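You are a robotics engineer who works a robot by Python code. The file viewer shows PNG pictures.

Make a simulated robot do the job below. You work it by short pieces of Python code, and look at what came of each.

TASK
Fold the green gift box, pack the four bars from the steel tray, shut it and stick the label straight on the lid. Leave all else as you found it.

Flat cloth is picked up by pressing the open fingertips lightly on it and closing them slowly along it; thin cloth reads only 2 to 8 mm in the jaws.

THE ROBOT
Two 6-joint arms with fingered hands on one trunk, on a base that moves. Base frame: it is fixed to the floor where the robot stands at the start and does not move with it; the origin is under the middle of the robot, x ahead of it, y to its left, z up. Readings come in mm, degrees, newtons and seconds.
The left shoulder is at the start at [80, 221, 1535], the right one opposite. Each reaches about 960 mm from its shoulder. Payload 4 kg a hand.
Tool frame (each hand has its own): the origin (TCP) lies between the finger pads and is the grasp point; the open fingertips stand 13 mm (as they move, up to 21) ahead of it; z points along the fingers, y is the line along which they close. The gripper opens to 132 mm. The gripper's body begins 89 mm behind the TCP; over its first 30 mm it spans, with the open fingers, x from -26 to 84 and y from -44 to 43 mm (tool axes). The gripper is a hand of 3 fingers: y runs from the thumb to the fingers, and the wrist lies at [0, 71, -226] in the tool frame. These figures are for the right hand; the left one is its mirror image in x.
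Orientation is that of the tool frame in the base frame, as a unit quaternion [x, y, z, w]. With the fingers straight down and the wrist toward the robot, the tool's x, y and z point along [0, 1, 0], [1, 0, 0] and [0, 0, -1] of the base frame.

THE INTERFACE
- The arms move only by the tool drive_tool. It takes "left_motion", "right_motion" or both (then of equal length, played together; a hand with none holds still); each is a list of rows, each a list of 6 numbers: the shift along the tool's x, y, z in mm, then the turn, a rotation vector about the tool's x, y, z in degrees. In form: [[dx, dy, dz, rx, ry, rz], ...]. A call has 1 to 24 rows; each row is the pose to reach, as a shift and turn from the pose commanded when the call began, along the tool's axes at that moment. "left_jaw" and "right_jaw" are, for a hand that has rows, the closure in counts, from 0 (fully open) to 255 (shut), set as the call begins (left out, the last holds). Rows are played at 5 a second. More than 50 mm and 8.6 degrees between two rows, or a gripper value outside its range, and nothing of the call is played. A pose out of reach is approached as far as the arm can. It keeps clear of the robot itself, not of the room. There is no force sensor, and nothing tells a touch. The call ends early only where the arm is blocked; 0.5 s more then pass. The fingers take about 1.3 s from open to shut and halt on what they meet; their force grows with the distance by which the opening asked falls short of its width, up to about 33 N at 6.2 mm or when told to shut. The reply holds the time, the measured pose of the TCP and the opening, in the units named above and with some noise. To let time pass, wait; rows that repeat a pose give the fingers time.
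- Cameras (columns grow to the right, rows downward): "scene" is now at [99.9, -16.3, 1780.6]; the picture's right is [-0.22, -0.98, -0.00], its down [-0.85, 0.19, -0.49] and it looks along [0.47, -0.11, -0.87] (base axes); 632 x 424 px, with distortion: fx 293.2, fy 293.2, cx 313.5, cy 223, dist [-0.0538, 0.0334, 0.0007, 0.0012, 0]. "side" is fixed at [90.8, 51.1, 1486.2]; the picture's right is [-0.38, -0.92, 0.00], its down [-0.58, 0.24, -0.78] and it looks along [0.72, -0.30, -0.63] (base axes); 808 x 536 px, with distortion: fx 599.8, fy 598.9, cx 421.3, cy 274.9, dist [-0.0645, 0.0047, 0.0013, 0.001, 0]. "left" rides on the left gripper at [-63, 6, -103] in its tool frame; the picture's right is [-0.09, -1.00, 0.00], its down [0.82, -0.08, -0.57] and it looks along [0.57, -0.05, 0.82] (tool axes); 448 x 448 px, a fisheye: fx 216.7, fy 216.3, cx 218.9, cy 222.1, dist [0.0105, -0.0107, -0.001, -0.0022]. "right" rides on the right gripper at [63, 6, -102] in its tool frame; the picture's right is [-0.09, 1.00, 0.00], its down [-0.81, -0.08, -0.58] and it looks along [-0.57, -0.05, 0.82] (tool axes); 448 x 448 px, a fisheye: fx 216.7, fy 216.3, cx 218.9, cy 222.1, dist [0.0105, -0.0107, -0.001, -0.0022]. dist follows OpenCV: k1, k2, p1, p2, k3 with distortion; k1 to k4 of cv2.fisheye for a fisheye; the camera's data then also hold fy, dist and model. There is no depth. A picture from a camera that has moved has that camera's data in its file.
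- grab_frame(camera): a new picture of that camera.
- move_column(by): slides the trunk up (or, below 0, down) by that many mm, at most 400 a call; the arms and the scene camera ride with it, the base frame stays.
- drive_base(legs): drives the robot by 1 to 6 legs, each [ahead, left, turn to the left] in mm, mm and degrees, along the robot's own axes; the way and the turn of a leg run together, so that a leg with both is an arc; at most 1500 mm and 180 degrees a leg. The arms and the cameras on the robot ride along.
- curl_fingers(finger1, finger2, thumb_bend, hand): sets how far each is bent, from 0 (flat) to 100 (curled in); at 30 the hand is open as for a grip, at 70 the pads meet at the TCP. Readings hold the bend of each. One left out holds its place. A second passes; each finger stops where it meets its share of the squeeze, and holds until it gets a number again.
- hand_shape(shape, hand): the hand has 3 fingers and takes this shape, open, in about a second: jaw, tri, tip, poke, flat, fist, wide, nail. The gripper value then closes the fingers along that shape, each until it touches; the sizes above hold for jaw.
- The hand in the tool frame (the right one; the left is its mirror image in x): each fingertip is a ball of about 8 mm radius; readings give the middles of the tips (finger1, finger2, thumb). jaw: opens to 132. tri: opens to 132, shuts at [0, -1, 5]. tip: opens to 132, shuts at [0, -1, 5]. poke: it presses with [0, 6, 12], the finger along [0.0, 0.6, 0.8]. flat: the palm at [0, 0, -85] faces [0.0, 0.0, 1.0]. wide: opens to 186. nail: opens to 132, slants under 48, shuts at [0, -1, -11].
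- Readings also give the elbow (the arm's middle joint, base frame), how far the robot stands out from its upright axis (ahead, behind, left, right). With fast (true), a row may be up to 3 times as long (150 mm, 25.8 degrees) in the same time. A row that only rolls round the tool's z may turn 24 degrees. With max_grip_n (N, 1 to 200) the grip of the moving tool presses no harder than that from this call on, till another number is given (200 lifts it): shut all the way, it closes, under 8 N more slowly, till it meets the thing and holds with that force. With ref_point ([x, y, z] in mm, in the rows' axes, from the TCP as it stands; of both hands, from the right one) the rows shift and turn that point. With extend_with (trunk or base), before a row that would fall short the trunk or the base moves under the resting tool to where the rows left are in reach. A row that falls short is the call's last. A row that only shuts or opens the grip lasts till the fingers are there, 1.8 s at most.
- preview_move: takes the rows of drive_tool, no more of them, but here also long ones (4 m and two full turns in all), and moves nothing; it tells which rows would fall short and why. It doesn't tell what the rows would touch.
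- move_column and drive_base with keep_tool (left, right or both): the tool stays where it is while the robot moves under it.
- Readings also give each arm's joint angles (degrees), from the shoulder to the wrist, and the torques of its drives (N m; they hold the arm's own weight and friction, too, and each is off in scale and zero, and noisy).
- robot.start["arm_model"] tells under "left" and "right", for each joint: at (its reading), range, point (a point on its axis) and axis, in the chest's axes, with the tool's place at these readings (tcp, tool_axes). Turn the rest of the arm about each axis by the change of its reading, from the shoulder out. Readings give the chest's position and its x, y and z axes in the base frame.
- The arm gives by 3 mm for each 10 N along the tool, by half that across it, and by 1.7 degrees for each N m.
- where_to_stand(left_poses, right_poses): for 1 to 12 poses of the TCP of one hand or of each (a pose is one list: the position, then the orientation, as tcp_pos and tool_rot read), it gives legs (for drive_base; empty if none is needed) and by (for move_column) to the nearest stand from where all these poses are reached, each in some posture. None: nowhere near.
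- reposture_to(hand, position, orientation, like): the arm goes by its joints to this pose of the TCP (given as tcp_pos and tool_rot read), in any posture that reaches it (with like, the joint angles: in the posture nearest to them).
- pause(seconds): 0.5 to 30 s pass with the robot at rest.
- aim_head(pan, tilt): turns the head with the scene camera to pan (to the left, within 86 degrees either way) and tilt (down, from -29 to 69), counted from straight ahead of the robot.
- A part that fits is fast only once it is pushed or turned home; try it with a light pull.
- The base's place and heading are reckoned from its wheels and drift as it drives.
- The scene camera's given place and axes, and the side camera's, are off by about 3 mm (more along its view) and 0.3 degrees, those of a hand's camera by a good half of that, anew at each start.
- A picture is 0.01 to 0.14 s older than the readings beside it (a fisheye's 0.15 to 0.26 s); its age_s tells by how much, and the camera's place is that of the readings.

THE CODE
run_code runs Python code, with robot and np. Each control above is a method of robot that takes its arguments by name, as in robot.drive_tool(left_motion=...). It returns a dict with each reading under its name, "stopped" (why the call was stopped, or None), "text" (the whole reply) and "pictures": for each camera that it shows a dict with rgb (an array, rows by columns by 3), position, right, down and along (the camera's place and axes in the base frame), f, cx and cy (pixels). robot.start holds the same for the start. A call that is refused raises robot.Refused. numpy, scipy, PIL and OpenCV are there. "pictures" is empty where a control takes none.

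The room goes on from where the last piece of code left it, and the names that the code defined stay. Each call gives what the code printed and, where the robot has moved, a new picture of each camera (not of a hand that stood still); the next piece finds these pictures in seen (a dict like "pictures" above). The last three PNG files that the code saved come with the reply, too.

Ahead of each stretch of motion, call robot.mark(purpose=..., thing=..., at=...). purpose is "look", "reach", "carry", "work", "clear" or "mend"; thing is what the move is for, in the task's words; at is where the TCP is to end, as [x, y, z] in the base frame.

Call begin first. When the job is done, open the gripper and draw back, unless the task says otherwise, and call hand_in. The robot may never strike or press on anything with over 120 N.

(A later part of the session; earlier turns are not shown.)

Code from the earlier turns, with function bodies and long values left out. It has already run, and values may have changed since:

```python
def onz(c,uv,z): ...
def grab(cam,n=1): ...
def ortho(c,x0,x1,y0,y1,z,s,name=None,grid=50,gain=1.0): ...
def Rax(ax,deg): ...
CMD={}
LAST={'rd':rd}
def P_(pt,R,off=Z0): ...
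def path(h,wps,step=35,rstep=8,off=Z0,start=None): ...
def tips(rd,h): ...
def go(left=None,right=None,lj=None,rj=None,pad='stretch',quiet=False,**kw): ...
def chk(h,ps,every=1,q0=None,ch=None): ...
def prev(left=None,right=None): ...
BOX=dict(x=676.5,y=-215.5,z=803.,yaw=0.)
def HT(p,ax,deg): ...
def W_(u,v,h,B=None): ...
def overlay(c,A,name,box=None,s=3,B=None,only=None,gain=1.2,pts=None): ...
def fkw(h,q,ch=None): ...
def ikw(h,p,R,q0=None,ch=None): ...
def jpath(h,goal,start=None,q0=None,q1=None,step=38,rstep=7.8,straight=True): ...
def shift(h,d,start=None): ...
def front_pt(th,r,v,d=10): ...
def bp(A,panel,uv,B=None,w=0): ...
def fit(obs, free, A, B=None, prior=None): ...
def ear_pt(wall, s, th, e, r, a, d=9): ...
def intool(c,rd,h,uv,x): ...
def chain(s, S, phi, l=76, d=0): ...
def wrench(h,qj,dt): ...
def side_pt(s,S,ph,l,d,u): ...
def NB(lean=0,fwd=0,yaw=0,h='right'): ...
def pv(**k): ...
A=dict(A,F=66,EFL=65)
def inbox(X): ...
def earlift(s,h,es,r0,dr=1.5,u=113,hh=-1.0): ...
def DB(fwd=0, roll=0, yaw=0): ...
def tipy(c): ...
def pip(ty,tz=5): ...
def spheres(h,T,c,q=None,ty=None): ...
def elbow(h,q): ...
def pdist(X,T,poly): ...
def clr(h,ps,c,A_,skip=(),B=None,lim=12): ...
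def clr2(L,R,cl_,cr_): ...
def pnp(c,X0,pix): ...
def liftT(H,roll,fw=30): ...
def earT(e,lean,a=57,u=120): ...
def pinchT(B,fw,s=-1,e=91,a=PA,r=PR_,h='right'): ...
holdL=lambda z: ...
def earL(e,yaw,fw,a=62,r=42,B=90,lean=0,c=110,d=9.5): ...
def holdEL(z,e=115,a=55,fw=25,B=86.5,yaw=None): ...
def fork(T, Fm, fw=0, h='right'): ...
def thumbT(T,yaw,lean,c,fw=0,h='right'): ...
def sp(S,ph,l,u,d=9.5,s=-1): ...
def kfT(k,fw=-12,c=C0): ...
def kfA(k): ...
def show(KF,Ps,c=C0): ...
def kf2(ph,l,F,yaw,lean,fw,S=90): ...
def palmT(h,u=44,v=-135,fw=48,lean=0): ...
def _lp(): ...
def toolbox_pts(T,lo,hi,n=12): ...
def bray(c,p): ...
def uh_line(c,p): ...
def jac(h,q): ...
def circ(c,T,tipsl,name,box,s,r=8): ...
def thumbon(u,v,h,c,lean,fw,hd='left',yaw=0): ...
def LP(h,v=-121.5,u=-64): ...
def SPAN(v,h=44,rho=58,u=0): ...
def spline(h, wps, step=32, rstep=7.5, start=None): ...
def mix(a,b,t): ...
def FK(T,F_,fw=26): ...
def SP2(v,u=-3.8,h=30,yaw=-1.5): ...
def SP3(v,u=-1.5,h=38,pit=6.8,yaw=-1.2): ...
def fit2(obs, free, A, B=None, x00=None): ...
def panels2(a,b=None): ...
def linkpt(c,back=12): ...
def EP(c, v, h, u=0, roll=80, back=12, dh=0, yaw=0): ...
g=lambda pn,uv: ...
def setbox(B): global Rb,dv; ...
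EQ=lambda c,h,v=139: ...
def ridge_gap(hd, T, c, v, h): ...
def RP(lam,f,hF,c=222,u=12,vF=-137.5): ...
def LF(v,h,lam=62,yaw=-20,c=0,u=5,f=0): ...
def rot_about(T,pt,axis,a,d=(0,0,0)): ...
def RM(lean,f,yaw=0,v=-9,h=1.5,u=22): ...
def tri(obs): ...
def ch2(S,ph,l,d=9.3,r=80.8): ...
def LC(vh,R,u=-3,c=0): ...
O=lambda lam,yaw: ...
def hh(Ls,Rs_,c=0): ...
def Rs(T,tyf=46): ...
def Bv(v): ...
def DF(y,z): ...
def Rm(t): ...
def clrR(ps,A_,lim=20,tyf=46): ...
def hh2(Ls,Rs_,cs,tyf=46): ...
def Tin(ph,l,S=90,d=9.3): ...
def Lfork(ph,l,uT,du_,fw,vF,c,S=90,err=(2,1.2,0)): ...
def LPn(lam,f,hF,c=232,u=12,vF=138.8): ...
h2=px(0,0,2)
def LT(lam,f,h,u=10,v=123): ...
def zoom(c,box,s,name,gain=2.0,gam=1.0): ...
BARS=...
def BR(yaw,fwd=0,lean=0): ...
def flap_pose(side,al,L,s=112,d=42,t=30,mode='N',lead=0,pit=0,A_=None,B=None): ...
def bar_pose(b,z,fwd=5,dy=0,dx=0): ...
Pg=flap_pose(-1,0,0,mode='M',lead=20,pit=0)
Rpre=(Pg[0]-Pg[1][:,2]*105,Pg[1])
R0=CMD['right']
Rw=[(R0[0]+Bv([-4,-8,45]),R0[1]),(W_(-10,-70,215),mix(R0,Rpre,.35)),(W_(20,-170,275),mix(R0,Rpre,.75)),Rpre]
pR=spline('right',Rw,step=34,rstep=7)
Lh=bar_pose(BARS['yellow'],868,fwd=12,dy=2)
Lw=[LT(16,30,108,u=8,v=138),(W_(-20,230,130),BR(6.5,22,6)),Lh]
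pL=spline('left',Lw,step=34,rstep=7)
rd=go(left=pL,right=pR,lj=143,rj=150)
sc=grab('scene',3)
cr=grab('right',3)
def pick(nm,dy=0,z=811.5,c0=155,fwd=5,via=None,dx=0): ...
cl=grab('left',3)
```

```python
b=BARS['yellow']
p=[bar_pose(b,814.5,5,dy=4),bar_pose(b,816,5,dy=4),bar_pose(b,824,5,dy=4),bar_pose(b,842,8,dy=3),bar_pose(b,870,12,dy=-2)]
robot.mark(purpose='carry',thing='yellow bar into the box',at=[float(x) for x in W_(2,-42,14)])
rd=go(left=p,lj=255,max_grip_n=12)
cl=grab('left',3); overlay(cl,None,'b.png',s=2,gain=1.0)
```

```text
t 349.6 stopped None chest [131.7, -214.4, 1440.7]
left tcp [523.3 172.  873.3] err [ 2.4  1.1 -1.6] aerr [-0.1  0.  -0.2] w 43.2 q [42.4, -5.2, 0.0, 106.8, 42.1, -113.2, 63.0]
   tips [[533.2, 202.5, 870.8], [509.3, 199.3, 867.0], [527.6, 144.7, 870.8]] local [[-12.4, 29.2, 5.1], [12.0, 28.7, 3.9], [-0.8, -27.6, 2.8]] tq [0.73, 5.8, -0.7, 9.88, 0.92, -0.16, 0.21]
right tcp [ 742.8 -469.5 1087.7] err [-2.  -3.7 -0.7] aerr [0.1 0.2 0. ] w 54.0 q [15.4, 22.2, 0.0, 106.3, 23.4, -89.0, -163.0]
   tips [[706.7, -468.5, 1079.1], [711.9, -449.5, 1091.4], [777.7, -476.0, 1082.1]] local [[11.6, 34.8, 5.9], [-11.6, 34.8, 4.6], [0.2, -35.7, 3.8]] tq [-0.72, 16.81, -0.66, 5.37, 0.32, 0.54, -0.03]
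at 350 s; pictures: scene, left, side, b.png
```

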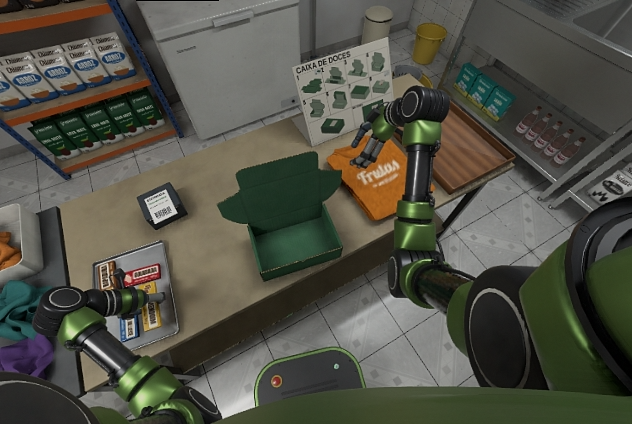

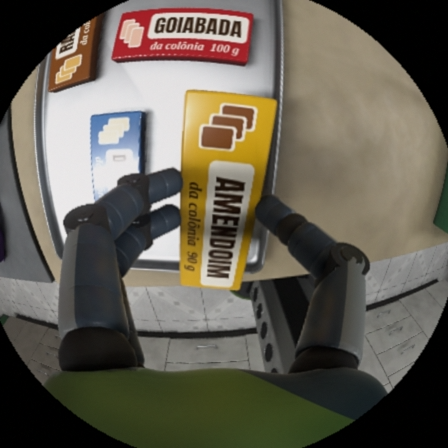

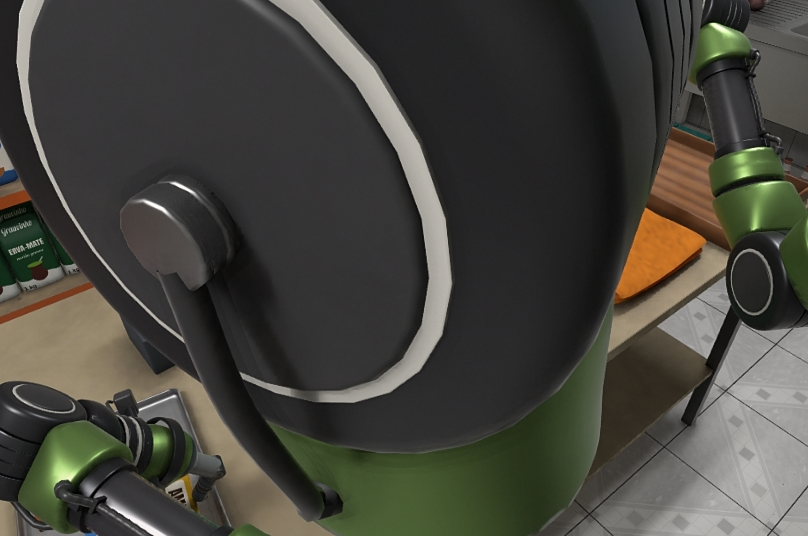

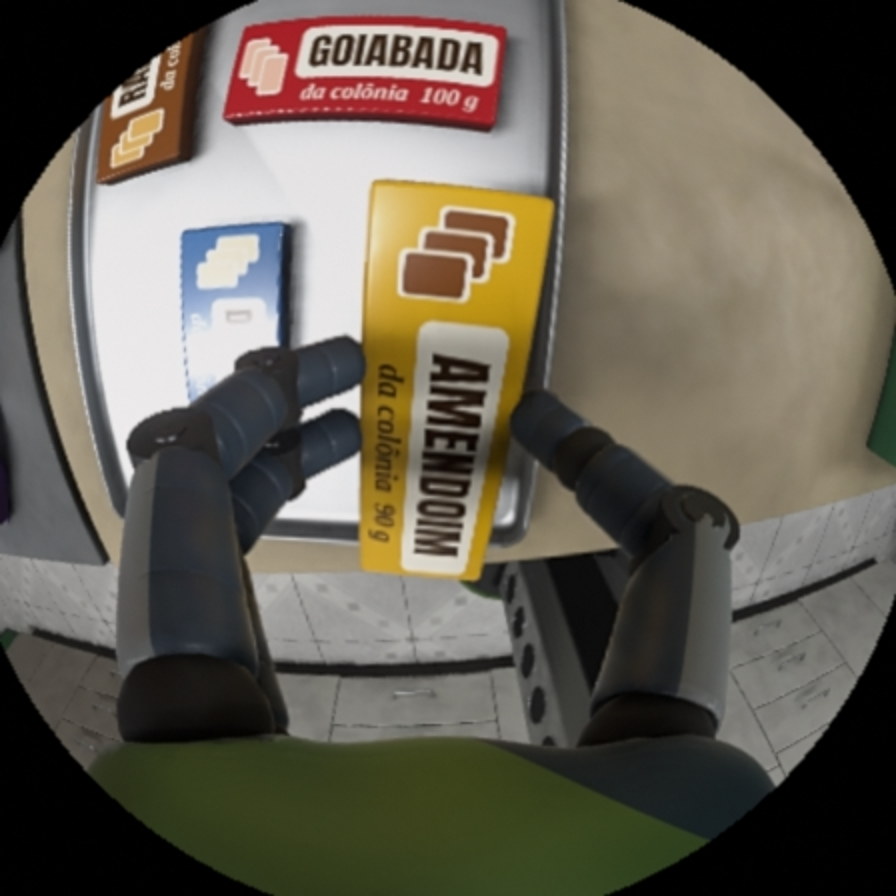

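```python
def bp(u,v,h,fwd=5,yaw=None): return P_(W_(u,v,h),BR(BOX['yaw'] if yaw is None else yaw,fwd),[0,0,5])
def carry(nm,v,h,u=1,pre=(),fwd=5):
    wp=list(pre)+[bp(-22,215,118,15),bp(-8,75,118,12),bp(u-3,v+8,88,8),bp(u,v,h+26,fwd+1)]
    p=spline('left',wp,step=36,rstep=7.3); p+=path('left',[bp(u,v,h+8,fwd),bp(u,v,h,fwd)],step=18,start=p[-1])
    chk('left',p); clr('left',p,175,A,lim=20); clr2(p,[CMD['right']],175,150)
    return p
p=carry('yellow',-42,10,pre=[bp(-48,370,100,15)])
print(np.round(inbox(np.array([x[0] for x in p]))))
rd=go(left=p)
cl=grab('left',3); overlay(cl,A,'b.png',s=2,gain=1.2)
```

```text
left 17 rows; worst 0.0 qmin [ -31.2  -10.5    0.    72.4   27.2 -110.3   68.6] qmax [ 36.9  15.7   0.  119.   43.9 -61.9 123.7] end [-30.8  15.7   0.   72.4  31.9 -61.9 117.4]
left clear {'L': (11.9, 16, 'cam'), 'EFR': (15.1, 16, 'th4'), 'EBR': (16.7, 16, 'th4'), 'SR': (17.5, 16, 'th4'), 'PR': (10.5, 14, 'th4'), 'IR': (10.5, 16, 'th4'), 'base': (-0.0, 16, 'f10'), 'table': (3.0, 16, 'f10')}
hands (139.7, 13, 'body', 'f20')
[[-59. 416.  89.]
 [-52. 382. 102.]
 [-45. 347. 109.]
 [-38. 312. 115.]
 [-32. 275. 120.]
 [-27. 239. 122.]
 [-22. 203. 123.]
 [-17. 166. 123.]
 [-14. 129. 123.]
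 [-10.  93. 123.]
 [ -8.  55. 122.]
 [ -6.  11. 115.]
 [ -4. -24. 102.]
 [ -2. -38.  82.]
 [  0. -42.  41.]
 [  1. -42.  23.]
 [  1. -42.  15.]]
t 353.4 stopped None chest [132.9, -216.5, 1439.0]
left tcp [ 646.6 -308.1  817.8] err [ 0.4 -0.2  0.8] aerr [ 0.2 -0.2 -0. ] w 43.3 q [-30.9, 14.8, 0.0, 74.2, 31.5, -62.4, 117.8]
   tips [[656.3, -279.2, 814.1], [631.7, -281.0, 812.9], [650.9, -335.4, 815.0]] local [[-12.6, 27.5, 4.9], [12.0, 28.7, 3.9], [-0.8, -27.6, 2.8]] tq [0.98, 10.91, -0.63, 7.93, 0.65, 0.13, 0.21]
right tcp [ 741.7 -470.3 1088.4] err [-3.1 -4.5 -0. ] aerr [0.1 0.2 0. ] w 54.0 q [15.4, 22.1, 0.0, 106.5, 23.4, -89.1, -163.0]
   tips [[705.6, -469.3, 1079.8], [710.8, -450.3, 1092.1], [776.6, -476.8, 1082.8]] local [[11.6, 34.8, 5.9], [-11.6, 34.8, 4.6], [0.2, -35.7, 3.8]] tq [-0.65, 15.84, -0.75, 5.15, 0.37, 0.59, -0.08]
at 353 s; pictures: scene, left, side, b.png
```

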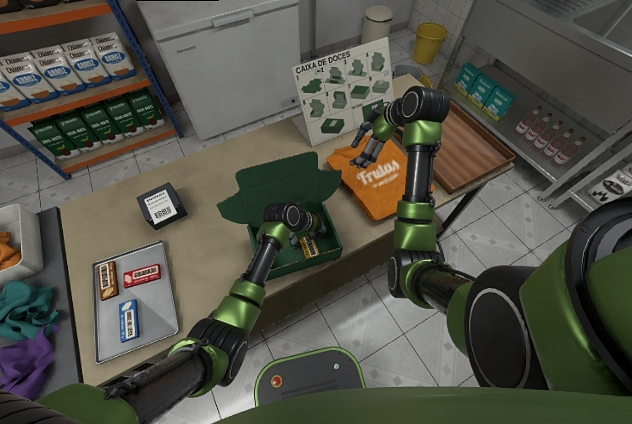

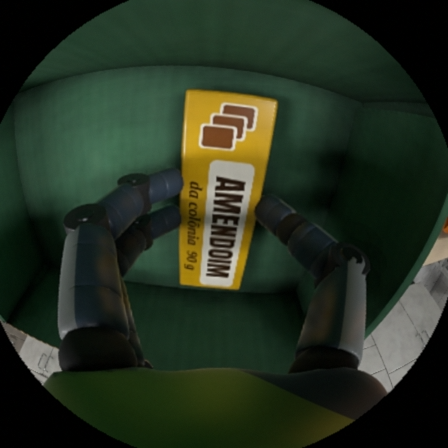

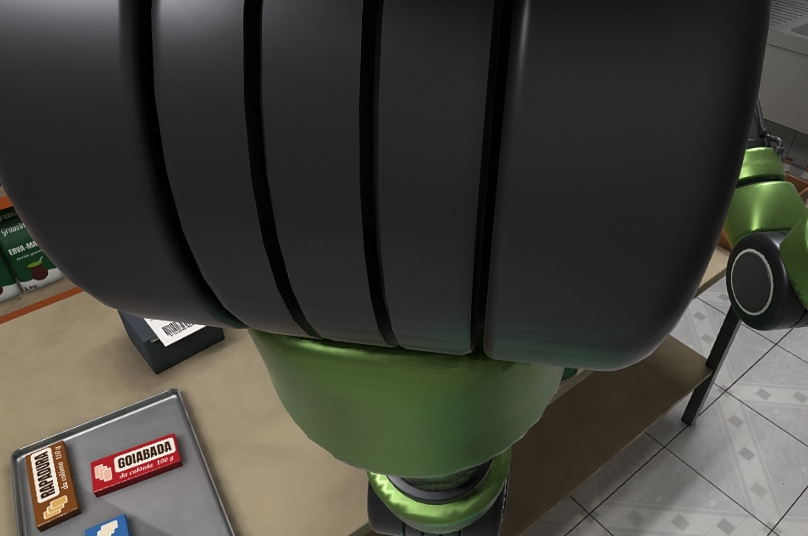

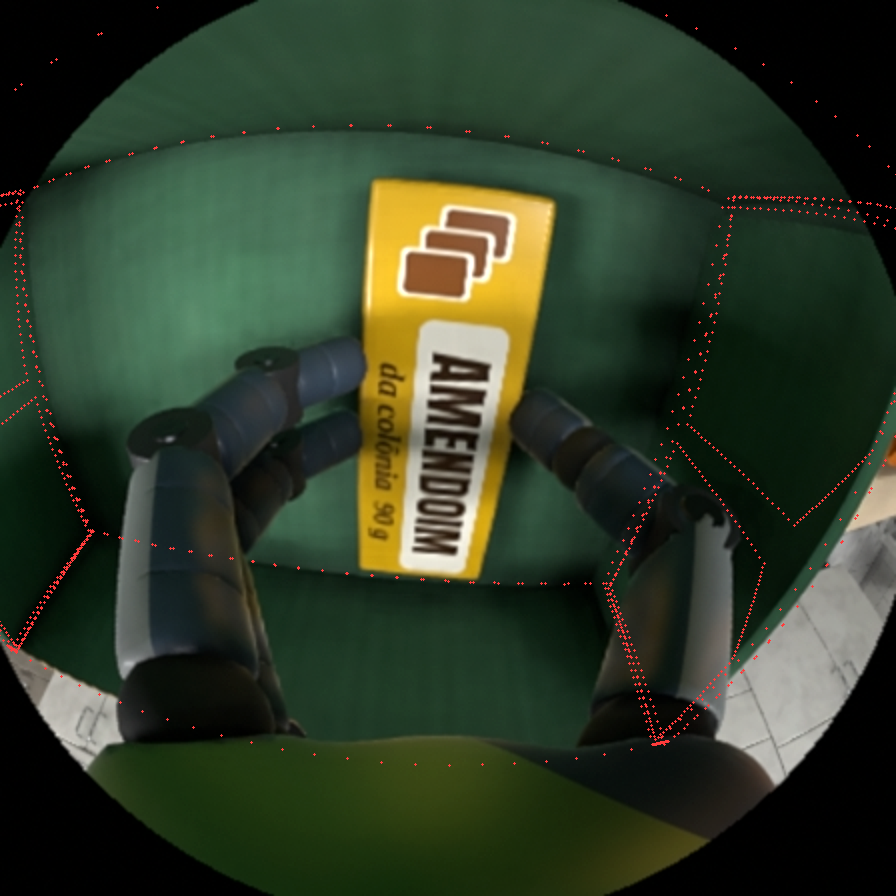

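```python
BARS['blue'].update(c=(512,261))
def back(nm,v,h,u=1,z=814.8,dy=0,dx=0,fwd=5,mid=None,hov=15):
    b=BARS[nm]
    p=[bp(u,v,h+1.5),bp(u,v,h+8)]
    wp=[bp(u-2,v+4,60,7),bp(-8,v+55,106,11),bp(-18,190,112,15)]+(mid or [])+[bar_pose(b,872,hov,dy=dy,dx=dx),bar_pose(b,z+22,fwd+3,dy=dy,dx=dx)]
    p+=spline('left',wp,step=36,rstep=7.3,start=p[-1]); G=bar_pose(b,z,fwd,dy=dy,dx=dx); p+=path('left',[G],step=11,start=p[-1])
    chk('left',p); clr('left',p,150,A,lim=20); return p,G
p,G=back('blue',-42,10,fwd=6,dy=-1,hov=17,mid=[(W_(-50,400,100),BR(6.5,18))])
print(np.round(inbox(np.array([x[0] for x in p]))))
```

```text
left 24 rows; worst 8.2 qmin [ -31.   -11.4    0.    73.5   27.4 -115.    51.1] qmax [ 53.8  15.3   0.  118.6  45.1 -62.6 122.8] end [  50.3    6.1    0.    85.8   34.8 -114.2   52.6]
left clear {'base': (1.5, 0, 'f10'), 'L': (11.9, 0, 'cam'), 'EFR': (11.7, 0, 'th4'), 'EBR': (13.6, 0, 'th4'), 'SR': (14.0, 0, 'th4'), 'PR': (13.2, 1, 'th4'), 'IR': (7.0, 0, 'th4'), 'table': (4.5, 0, 'f10')}
[[  1. -42.  16.]
 [  1. -42.  23.]
 [ -1. -39.  58.]
 [ -4. -25.  87.]
 [ -8.   5. 109.]
 [-11.  35. 113.]
 [-13.  68. 114.]
 [-14. 103. 116.]
 [-16. 139. 116.]
 [-18. 174. 117.]
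 [-21. 208. 117.]
 [-25. 242. 115.]
 [-30. 276. 113.]
 [-36. 309. 110.]
 [-41. 343. 107.]
 [-47. 376. 103.]
 [-51. 410.  99.]
 [-57. 452.  95.]
 [-62. 495.  90.]
 [-66. 528.  83.]
 [-67. 538.  72.]
 [-66. 538.  40.]
 [-66. 538.  29.]
 [-66. 538.  18.]]
at 353 s; pictures: none, as the robot has not moved
```

```python
def back(nm,v,h,u=1,z=814.8,dy=0,dx=0,fwd=5,mid=None,hov=15,f2=3):
    b=BARS[nm]
    p=[bp(u,v,h+1.5),bp(u,v,h+8)]
    wp=[bp(u-2,v+4,60,7),bp(-8,v+55,106,11),bp(-18,190,112,15)]+(mid or [])+[bar_pose(b,858,hov,dy=dy-6,dx=dx),bar_pose(b,z+18,fwd+f2,dy=dy,dx=dx)]
    p+=spline('left',wp,step=36,rstep=7.3,start=p[-1]); G=bar_pose(b,z,fwd,dy=dy,dx=dx); p+=path('left',[G],step=10,start=p[-1])
    q=LAST['rd']['left_joint angles']; es=[]
    for P in p: q,e=ikw('left',*P,q0=q); es.append((round(q[5]),round(e)))
    print(es); clr('left',p,150,A,lim=20); return p,G,max(e for _,e in es)
p,G,e=back('blue',-42,10,fwd=7,dy=-1,hov=20,f2=6,mid=[(W_(-50,400,92),BR(6.5,20))])
if e<1.5:
    robot.mark(purpose='clear',thing='yellow bar: let go in the box',at=[float(x) for x in p[4][0]])
    rd=go(left=p[:2],lj=160,max_grip_n=12,quiet=True); print(rd['left_width'])
    robot.mark(purpose='reach',thing='blue bar (DOCE DE LEITE)',at=[float(x) for x in G[0]])
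    rd=go(left=p[2:],lj=146)
    rd=go(left=[G],lj=255,max_grip_n=12)
    cl=grab('left',3); overlay(cl,None,'b.png',s=2,gain=1.0)
```

```text
[(-63, 0), (-64, 0), (-68, 0), (-72, 0), (-76, 0), (-77, 0), (-79, 0), (-81, 0), (-84, 0), (-86, 0), (-89, 0), (-92, 0), (-94, 0), (-98, 0), (-101, 0), (-104, 0), (-108, 0), (-112, 0), (-114, 0), (-114, 0), (-114, 0), (-114, 0), (-114, 0)]
left clear {'base': (1.5, 0, 'f10'), 'L': (11.9, 0, 'cam'), 'EFR': (11.7, 0, 'th4'), 'EBR': (13.6, 0, 'th4'), 'SR': (14.0, 0, 'th4'), 'PR': (13.2, 1, 'th4'), 'IR': (7.0, 0, 'th4'), 'table': (4.5, 0, 'f10')}
48.4
t 359.2 stopped None chest [132.4, -213.2, 1440.0]
left tcp [516.9 262.4 820. ] err [5.4 2.5 0.2] aerr [-0.  -0.1 -0.4] w 56.4 q [50.5, 6.2, 0.0, 85.8, 35.1, -113.8, 51.5]
   tips [[525.8, 299.9, 816.4], [502.2, 297.1, 813.6], [521.4, 225.1, 816.6]] local [[-12.3, 36.3, 5.1], [11.6, 36.1, 5.0], [-0.1, -37.6, 3.5]] tq [1.15, 8.18, -0.71, 7.65, 0.53, -0.52, 0.33]
right tcp [ 742.3 -468.7 1089.4] err [-2.5 -2.9  1. ] aerr [0.1 0.2 0. ] w 54.0 q [15.4, 22.2, 0.0, 106.4, 23.4, -89.0, -163.0]
   tips [[706.2, -467.7, 1080.8], [711.4, -448.7, 1093.1], [777.2, -475.2, 1083.8]] local [[11.6, 34.8, 5.9], [-11.6, 34.8, 4.6], [0.2, -35.7, 3.8]] tq [-0.8, 16.44, -0.64, 5.27, 0.37, 0.57, -0.05]
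t 360.4 stopped None chest [132.3, -213.2, 1440.0]
left tcp [516.7 262.3 820. ] err [5.2 2.4 0.2] aerr [ 0.1  0.  -0.4] w 45.8 q [50.4, 6.1, 0.0, 85.8, 35.0, -113.8, 51.6]
   tips [[526.5, 293.7, 816.3], [502.3, 290.0, 813.8], [520.7, 229.7, 816.6]] local [[-12.5, 30.2, 5.3], [12.1, 29.1, 4.8], [-0.1, -32.8, 3.4]] tq [0.76, 7.78, -0.62, 7.59, 0.76, -0.36, 0.23]
right tcp [ 742.4 -468.7 1089.3] err [-2.4 -2.9  0.9] aerr [0.1 0.2 0. ] w 54.0 q [15.4, 22.2, 0.0, 106.4, 23.4, -89.0, -163.0]
   tips [[706.3, -467.7, 1080.7], [711.5, -448.7, 1093.0], [777.3, -475.2, 1083.7]] local [[11.6, 34.8, 5.9], [-11.6, 34.8, 4.6], [0.2, -35.7, 3.8]] tq [-0.82, 16.47, -0.55, 5.47, 0.33, 0.51, -0.04]
at 360 s; pictures: scene, left, side, b.png
```

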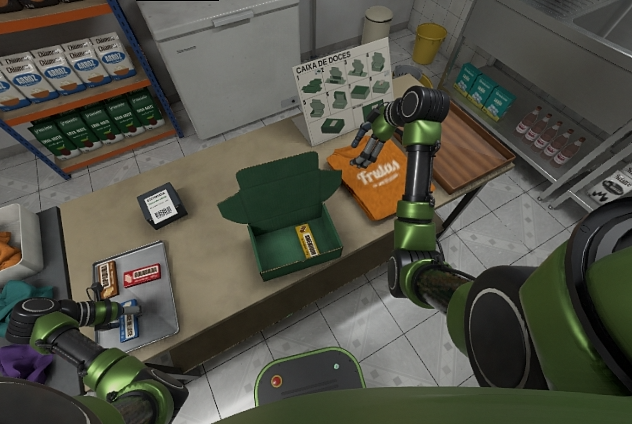

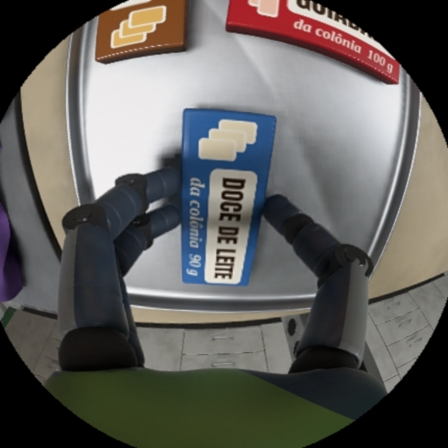

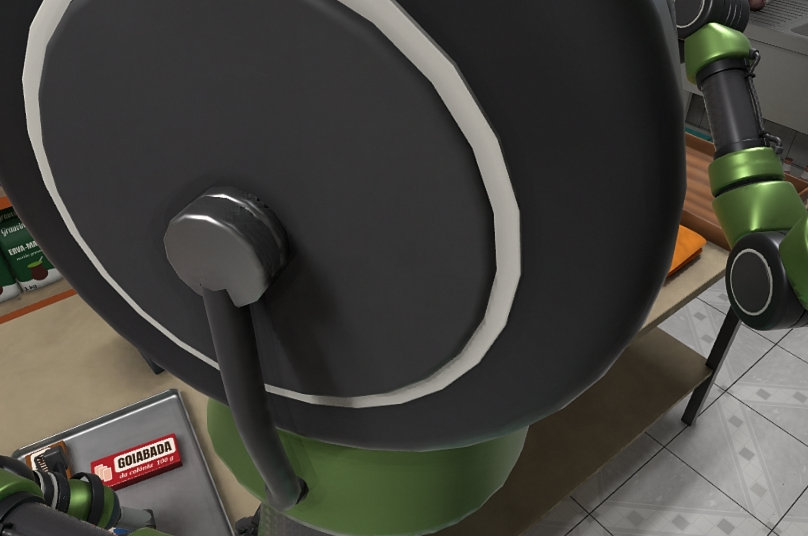

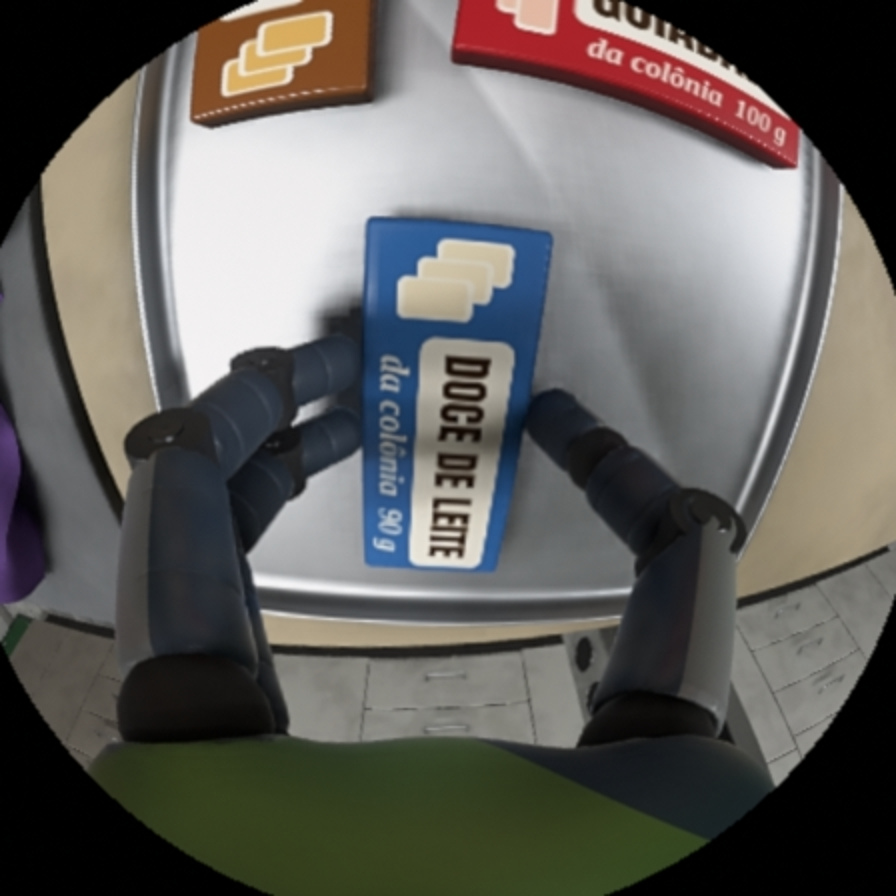

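```python
b=BARS['blue']
def carry2(pre0,pre,v,h,u=1,fwd=5,c=170):
    p=list(pre0)
    wp=list(pre)+[bp(-22,215,120,15),bp(-8,max(75,v+65),118,12),bp(u-3,v+8,88,fwd+3),bp(u,v,h+26,fwd+1)]
    p+=spline('left',wp,step=36,rstep=7.3,start=p[-1]); p+=path('left',[bp(u,v,h+8,fwd),bp(u,v,h,fwd)],step=18,start=p[-1])
    q=LAST['rd']['left_joint angles']; es=[]
    for P in p: q,e=ikw('left',*P,q0=q); es.append((round(q[5]),round(e)))
    print(es); clr('left',p,c,A,lim=20); return p,max(e for _,e in es)
p,e=carry2([bar_pose(b,822,9,dy=-1),bar_pose(b,836,14,dy=-2)],[bar_pose(b,866,21,dy=-14),(W_(-50,400,104),BR(6.5,20))],38,11.5,u=4,fwd=7)
print(np.round(inbox(np.array([x[0] for x in p])))[::2])
if e<1.5:
    robot.mark(purpose='carry',thing='blue bar into the box',at=[float(x) for x in p[-1][0]])
    rd=go(left=p)
    cl=grab('left',3); overlay(cl,A,'b.png',s=2,gain=1.2)
```

```text
[(-114, 0), (-114, 0), (-114, 0), (-114, 0), (-111, 0), (-108, 0), (-104, 0), (-101, 0), (-98, 0), (-95, 0), (-92, 0), (-89, 0), (-87, 0), (-84, 0), (-82, 0), (-78, 0), (-75, 0), (-70, 0), (-68, 0), (-67, 0)]
left clear {'table': (4.0, 19, 'f10'), 'L': (13.2, 19, 'cam'), 'PL': (13.8, 17, 'f14'), 'IL': (13.8, 19, 'f24'), 'base': (1.0, 19, 'f10'), 'EFL': (18.3, 19, 'f14'), 'EBL': (18.3, 19, 'f24')}
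[[-66. 538.  25.]
 [-67. 524.  70.]
 [-60. 461.  93.]
 [-48. 384. 107.]
 [-37. 312. 118.]
 [-27. 240. 124.]
 [-17. 168. 125.]
 [ -8.  96. 122.]
 [  1.  42.  82.]
 [  3.  38.  24.]]
t 364.9 stopped None chest [132.6, -215.6, 1440.3]
left tcp [ 642.1 -227.4  819.1] err [2.5 0.8 0.6] aerr [ 0.1 -0.1 -0. ] w 44.4 q [-22.6, 7.1, 0.0, 84.5, 33.5, -67.6, 110.8]
   tips [[651.3, -197.4, 815.6], [627.3, -199.8, 812.9], [645.7, -257.9, 815.9]] local [[-12.1, 28.7, 5.1], [12.1, 29.1, 4.8], [0.4, -30.7, 3.2]] tq [0.82, 9.39, -0.57, 8.55, 0.6, 0.14, 0.17]
right tcp [ 743.2 -470.6 1087.6] err [-1.6 -4.8 -0.8] aerr [0.1 0.2 0. ] w 54.0 q [15.4, 22.1, 0.0, 106.5, 23.4, -89.1, -163.0]
   tips [[707.1, -469.6, 1079.0], [712.3, -450.6, 1091.3], [778.1, -477.1, 1082.0]] local [[11.6, 34.8, 5.9], [-11.6, 34.8, 4.6], [0.2, -35.7, 3.8]] tq [-0.62, 16.4, -0.5, 5.06, 0.39, 0.56, -0.04]
at 365 s; pictures: scene, left, side, b.png
```

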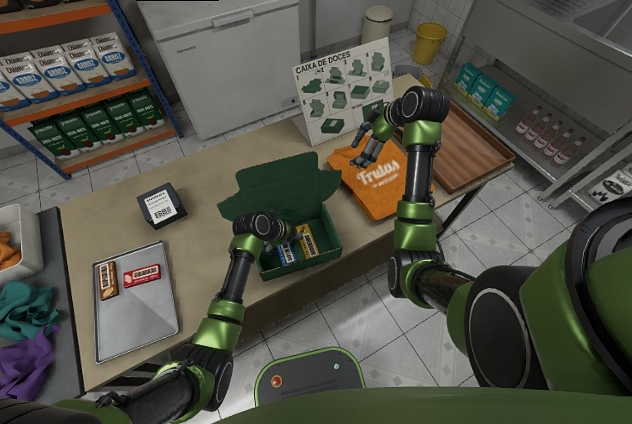

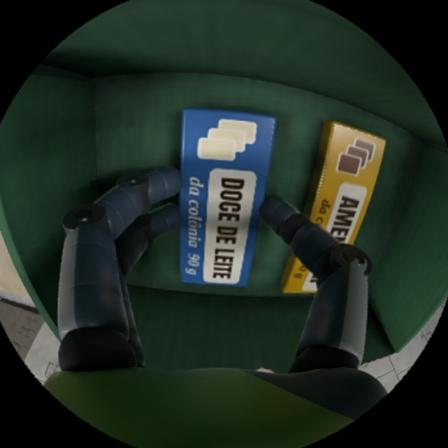

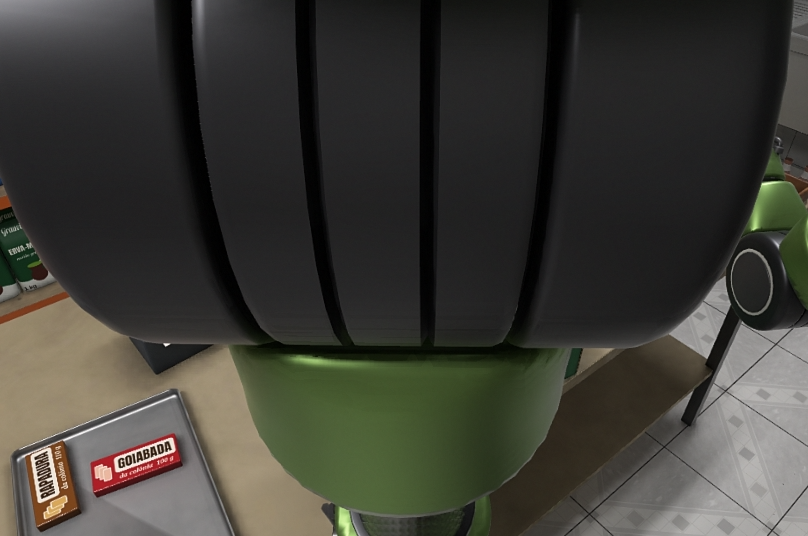

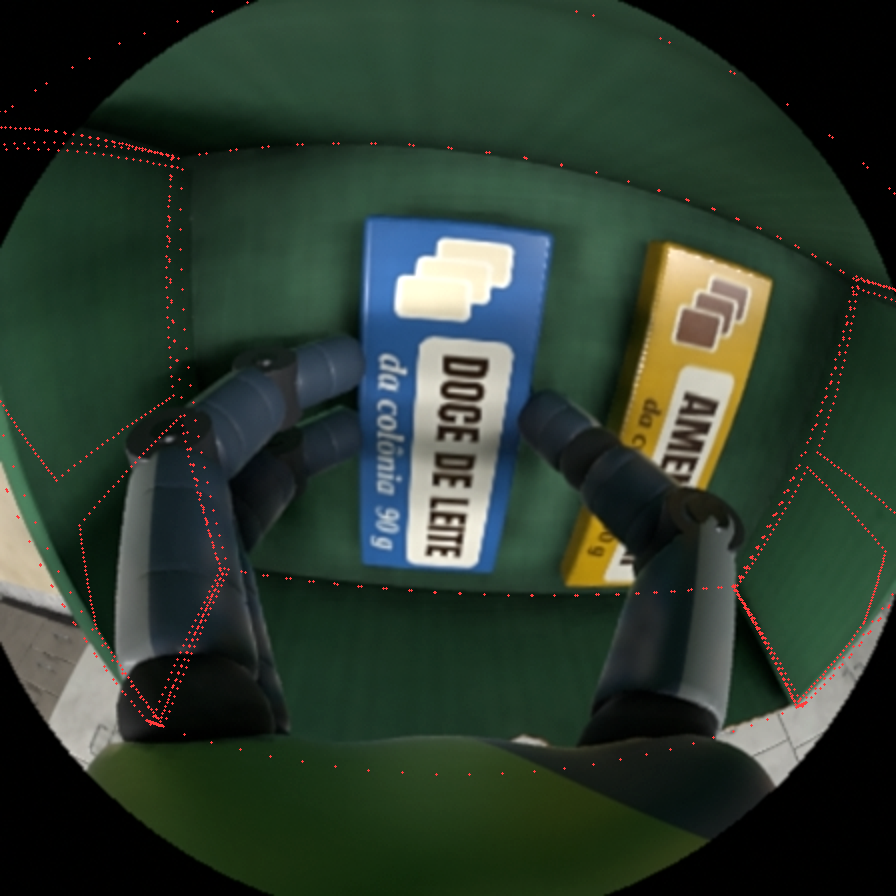

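```python
BARS['red'].update(c=(641,226))
b=BARS['red']; u,v,h=4,38,11.5
p=[bp(u,v,h+1.5,7),bp(u,v,h+8,7)]
G=bar_pose(b,814.6,2)
wp=[bp(u-2,v+3,60,8),bp(-8,v+50,108,10,yaw=15),bp(-12,200,114,10,yaw=42),P_([632,140,890],BR(80,5),[0,0,5]),bar_pose(b,856,3),bar_pose(b,833,2)]
p+=spline('left',wp,step=36,rstep=7.3,start=p[-1]); p+=path('left',[G],step=10,start=p[-1])
q=LAST['rd']['left_joint angles']; es=[]
for P in p: q,e=ikw('left',*P,q0=q); es.append((round(q[5]),round(q[6]),round(e)))
print(es); clr('left',p,[160]*2+[128]*(len(p)-2),A,lim=20); print(np.round(inbox(np.array([x[0] for x in p])))[::2])
```

```text
[(-68, 111, 0), (-68, 111, 0), (-73, 115, 0), (-76, 120, 0), (-78, 123, 0), (-76, 127, 0), (-75, 131, 0), (-74, 135, 0), (-73, 138, 0), (-72, 140, 0), (-72, 141, 0), (-71, 142, 0), (-71, 144, 0), (-70, 146, 0), (-68, 148, 0), (-66, 148, 0), (-63, 149, 0), (-59, 149, 0), (-57, 149, 0), (-56, 148, 0)]
left clear {'base': (2.5, 0, 'f10'), 'L': (13.3, 0, 'cam'), 'EFL': (16.9, 1, 'f14'), 'EBL': (16.9, 1, 'f24'), 'SL': (16.8, 4, 'f10'), 'IL': (12.4, 1, 'f14'), 'table': (5.5, 0, 'f10'), 'PL': (15.0, 2, 'f14')}
[[  3.  38.  18.]
 [  2.  40.  61.]
 [ -9.  87. 113.]
 [-14. 144. 118.]
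 [-12. 207. 119.]
 [  3. 274. 114.]
 [ 23. 344. 104.]
 [ 42. 413.  91.]
 [ 58. 486.  66.]
 [ 59. 489.  27.]]
at 365 s; pictures: none, as the robot has not moved
```

```python
robot.mark(purpose='clear',thing='blue bar: let go in the box',at=[float(x) for x in p[4][0]])
rd=go(left=p[:2],lj=156,max_grip_n=12,quiet=True); print(rd['left_width'])
robot.mark(purpose='reach',thing='red bar (GOIABADA)',at=[float(x) for x in G[0]])
rd=go(left=p[2:],lj=130)
rd=go(left=[G],lj=255,max_grip_n=12)
cl=grab('left',3); overlay(cl,None,'b.png',s=2,gain=1.0)
```

```text
50.7
t 369.9 stopped None chest [133.1, -213.5, 1440.6]
left tcp [643.6 227.  819.2] err [ 2.6  1.2 -0.4] aerr [-0.1  0.3 -0.2] w 64.1 q [30.3, 5.7, 0.0, 86.4, 18.3, -56.2, 147.9]
   tips [[603.1, 236.8, 814.9], [604.5, 212.7, 813.0], [684.4, 229.5, 814.9]] local [[-12.3, 39.7, 4.9], [11.9, 39.9, 6.0], [0.4, -40.9, 4.1]] tq [2.05, 8.85, -0.68, 9.95, 0.45, 0.3, 0.18]
right tcp [ 743.1 -470.4 1088.3] err [-1.7 -4.6 -0.1] aerr [0.1 0.2 0. ] w 54.0 q [15.4, 22.1, 0.0, 106.4, 23.4, -89.1, -163.0]
   tips [[707.0, -469.4, 1079.7], [712.2, -450.4, 1092.0], [778.0, -476.9, 1082.7]] local [[11.6, 34.8, 5.9], [-11.6, 34.8, 4.6], [0.2, -35.7, 3.8]] tq [-0.82, 16.56, -0.66, 5.02, 0.32, 0.52, -0.05]
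t 371.4 stopped None chest [133.2, -213.6, 1440.5]
left tcp [643.2 227.2 819. ] err [ 2.2  1.4 -0.6] aerr [-0.2  0.2 -0.2] w 46.2 q [30.3, 5.7, 0.0, 86.4, 18.3, -56.2, 147.8]
   tips [[610.8, 236.4, 814.5], [613.3, 213.7, 813.6], [673.9, 229.4, 815.1]] local [[-11.2, 31.7, 5.0], [11.6, 30.7, 5.2], [0.0, -30.8, 3.8]] tq [1.22, 9.54, -0.62, 9.38, 0.29, 0.16, 0.24]
right tcp [ 743.2 -470.5 1088.2] err [-1.6 -4.7 -0.2] aerr [0.1 0.2 0. ] w 54.0 q [15.4, 22.2, 0.0, 106.4, 23.4, -89.1, -163.0]
   tips [[707.1, -469.5, 1079.6], [712.3, -450.5, 1091.9], [778.1, -477.0, 1082.6]] local [[11.6, 34.8, 5.9], [-11.6, 34.8, 4.6], [0.2, -35.7, 3.8]] tq [-0.72, 16.22, -0.53, 5.56, 0.35, 0.42, 0.0]
at 371 s; pictures: scene, left, side, b.png
```

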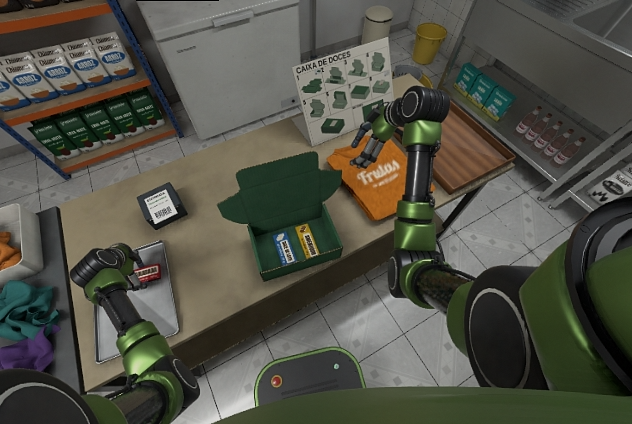

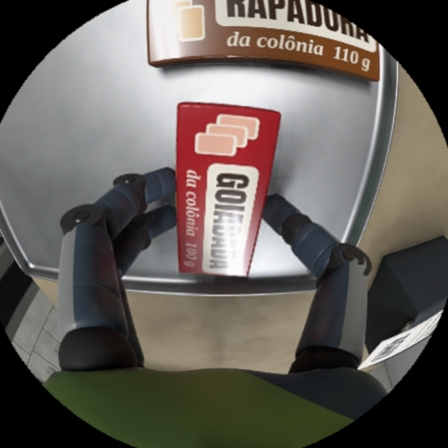

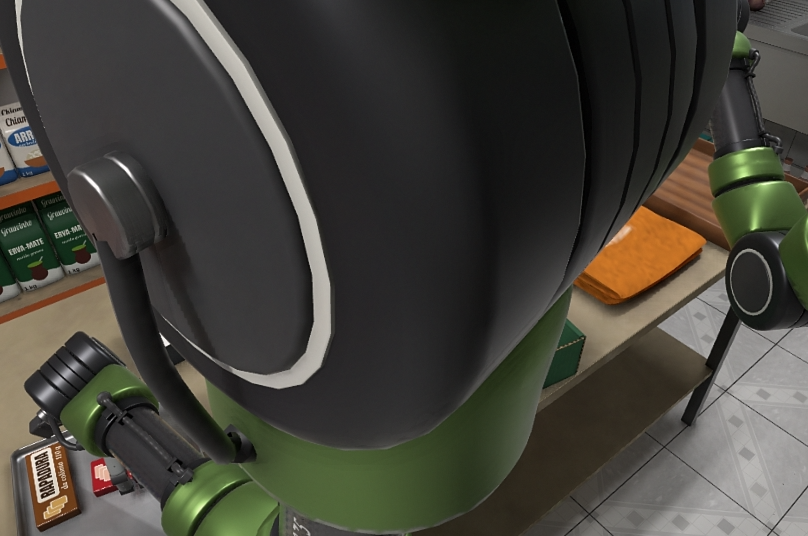

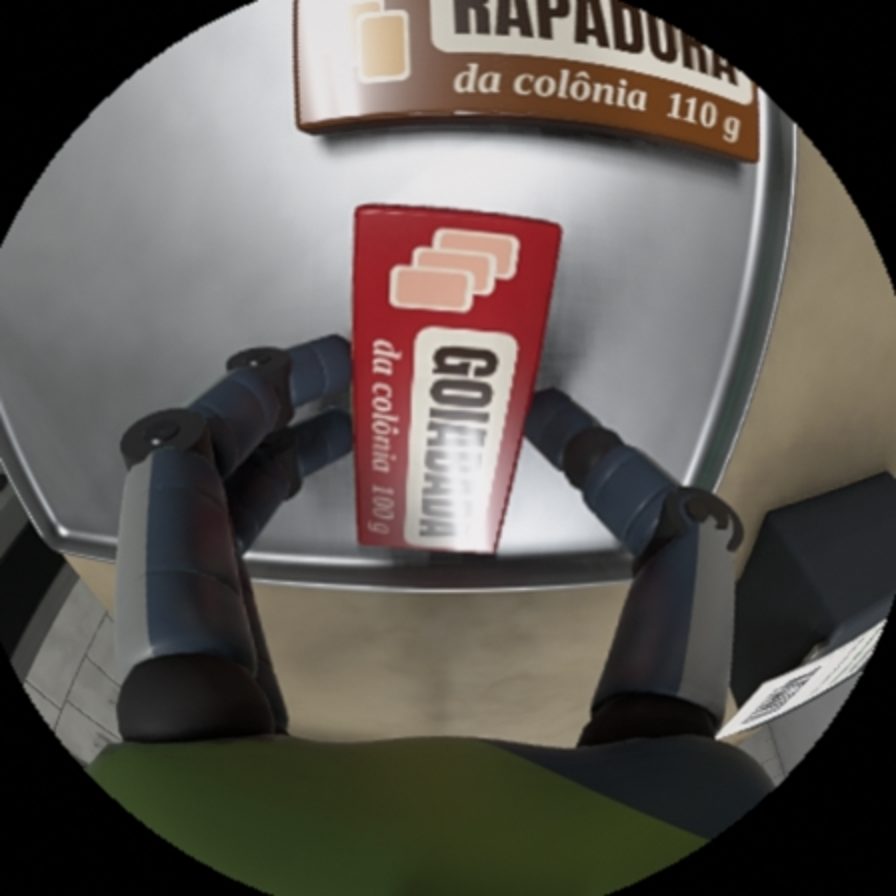

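```python
b=BARS['red']; u,v,h=-1,-41.5,25
p=[bar_pose(b,822,2),bar_pose(b,838,2)]
wp=[P_([634,196,878],BR(86,4),[0,0,5]),P_([622,90,906],BR(62,8),[0,0,5]),bp(-16,200,124,12,yaw=33),bp(-10,75,120,11,yaw=12),bp(u-3,v+8,92,7),bp(u,v,h+24,4.5)]
p+=spline('left',wp,step=36,rstep=7.3,start=p[-1]); p+=path('left',[bp(u,v,h+8,3.5),bp(u,v,h,3.5)],step=18,start=p[-1])
q=LAST['rd']['left_joint angles']; es=[]
for P in p: q,e=ikw('left',*P,q0=q); es.append((round(q[5]),round(q[6]),round(e)))
print(es); clr('left',p,166,A,lim=20); print(np.round(inbox(np.array([x[0] for x in p])))[::2])
if max(e for _,_,e in es)<1.5:
    robot.mark(purpose='carry',thing='red bar into the box',at=[float(x) for x in p[-1][0]])
    rd=go(left=p)
    cl=grab('left',3); overlay(cl,A,'b.png',s=2,gain=1.2)
```

```text
[(-57, 149, 0), (-60, 150, 0), (-65, 147, 0), (-69, 144, 0), (-71, 140, 0), (-73, 137, 0), (-74, 134, 0), (-75, 132, 0), (-76, 131, 0), (-76, 130, 0), (-76, 129, 0), (-77, 127, 0), (-78, 126, 0), (-79, 124, 0), (-79, 123, 0), (-77, 125, 0), (-75, 126, 0), (-73, 124, 0), (-68, 122, 0), (-66, 120, 0), (-65, 119, 0)]
left clear {'table': (13.6, 0, 'f10'), 'L': (11.6, 20, 'cam'), 'SR': (16.7, 20, 'th4'), 'PR': (9.9, 19, 'th4'), 'IR': (9.7, 20, 'th4'), 'EFR': (14.7, 20, 'th4'), 'EBR': (16.7, 20, 'th4'), 'base': (15.3, 20, 'f10')}
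[[ 59. 489.  25.]
 [ 51. 469.  73.]
 [ 36. 413.  98.]
 [ 21. 346. 111.]
 [  1. 278. 122.]
 [-16. 207. 129.]
 [-16. 135. 128.]
 [-10.  63. 124.]
 [ -7. -17. 108.]
 [ -1. -42.  54.]
 [ -1. -41.  30.]]
t 376.8 stopped None chest [132.6, -215.5, 1441.1]
left tcp [ 646.7 -305.9  830.5] err [ 2.4  1.8 -1.5] aerr [ 0.  -0.1 -0.1] w 45.8 q [-30.2, 15.1, 0.0, 76.1, 32.1, -65.6, 119.0]
   tips [[654.4, -273.1, 826.2], [632.0, -276.7, 824.6], [650.5, -336.5, 826.7]] local [[-11.2, 31.7, 5.0], [11.6, 30.7, 5.2], [0.0, -30.8, 3.8]] tq [2.02, 11.89, -0.58, 10.09, 0.67, 0.08, 0.12]
right tcp [ 743.2 -470.6 1088.9] err [-1.6 -4.8  0.5] aerr [0.1 0.2 0. ] w 54.0 q [15.4, 22.1, 0.0, 106.5, 23.4, -89.1, -163.0]
   tips [[707.1, -469.6, 1080.3], [712.3, -450.6, 1092.6], [778.1, -477.1, 1083.3]] local [[11.6, 34.8, 5.9], [-11.6, 34.8, 4.6], [0.2, -35.7, 3.8]] tq [-0.91, 16.39, -0.64, 5.32, 0.39, 0.48, 0.02]
at 377 s; pictures: scene, left, side, b.png
```

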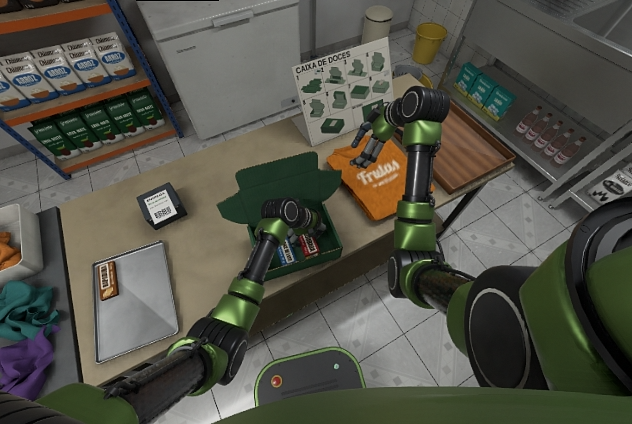

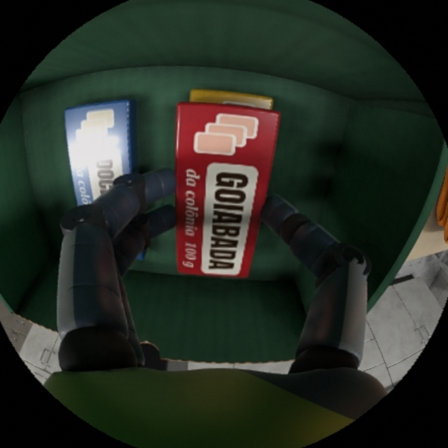

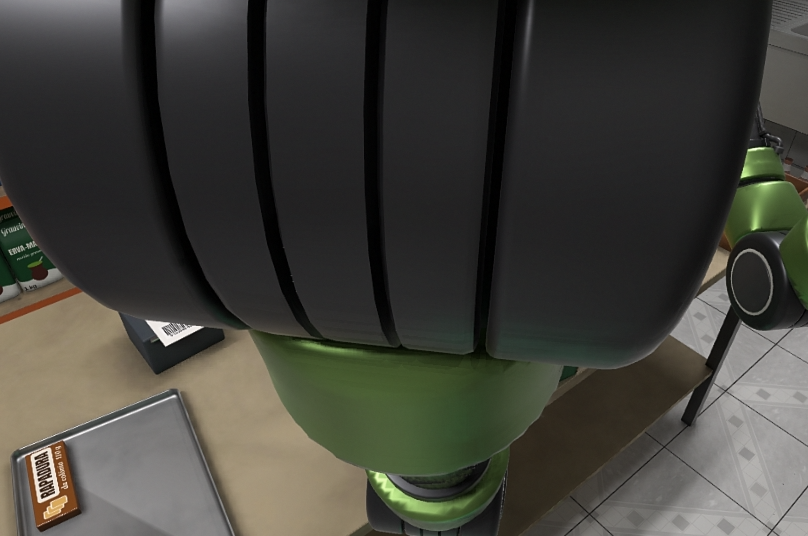

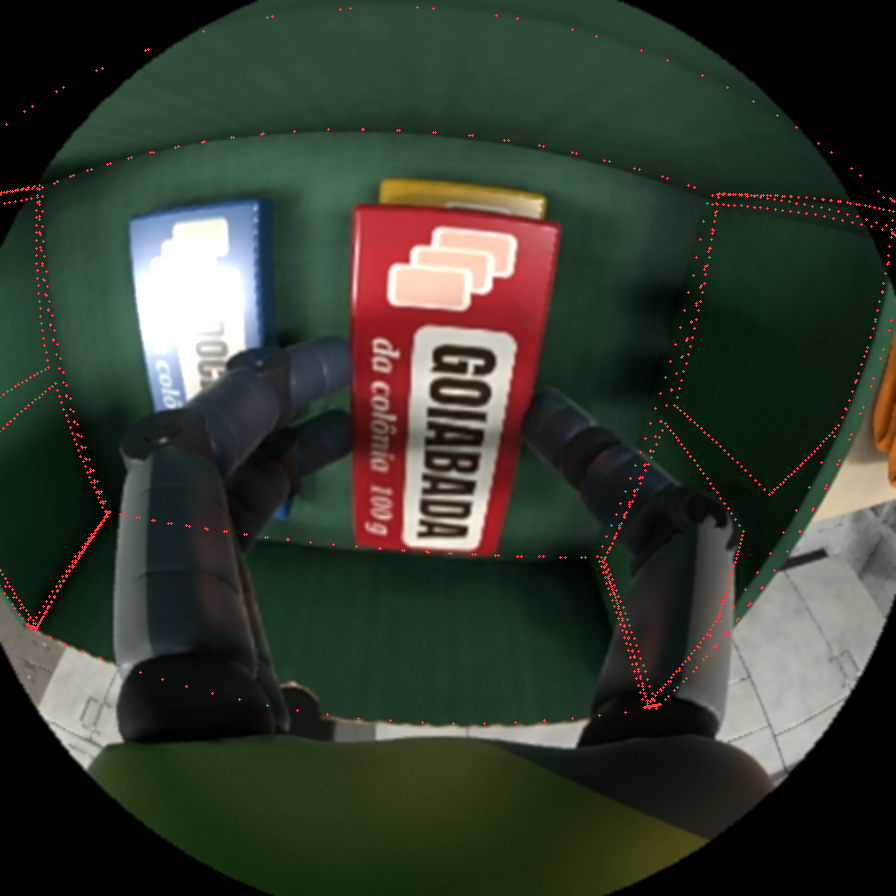

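```python
for z in(812,815,818,821):
    a,b_=onz(cl,h2(381,180),z),onz(cl,h2(546,196),z); print(z,np.linalg.norm(a-b_).round(1),np.round(inbox(a),1),np.round(inbox(b_),1))
for z in(828,831,834):
    a,b_=onz(cl,h2(355,206),z),onz(cl,h2(561,223),z); c_=onz(cl,h2(357,547),z); print(z,np.linalg.norm(a-b_).round(1),np.linalg.norm(a-c_).round(1),np.round(inbox(a),1),np.round(inbox(b_),1))
sc=grab('scene',6); sd=grab('side',6)
ortho(sd,570,740,280,410,819,6,'a.png',gain=1.2,grid=10); ortho(sc,570,740,280,410,819,6,'b.png',gain=1.2,grid=10)
```

```text
812 45.8 [[ 64.3 -18.5  10. ]] [[ 64.7 -64.3  10. ]]
815 44.7 [[ 64.1 -18.9  13. ]] [[ 64.6 -63.6  13. ]]
818 43.6 [[ 63.9 -19.2  16. ]] [[ 64.4 -62.8  16. ]]
821 42.5 [[ 63.8 -19.6  19. ]] [[ 64.2 -62.1  19. ]]
828 50.6 111.4 [[ 56.6 -14.6  26. ]] [[ 57.6 -65.2  26. ]]
831 49.2 108.4 [[ 56.7 -15.1  29. ]] [[ 57.6 -64.3  29. ]]
834 47.8 105.3 [[ 56.7 -15.6  32. ]] [[ 57.6 -63.5  32. ]]
at 377 s; pictures: a.png, b.png
```

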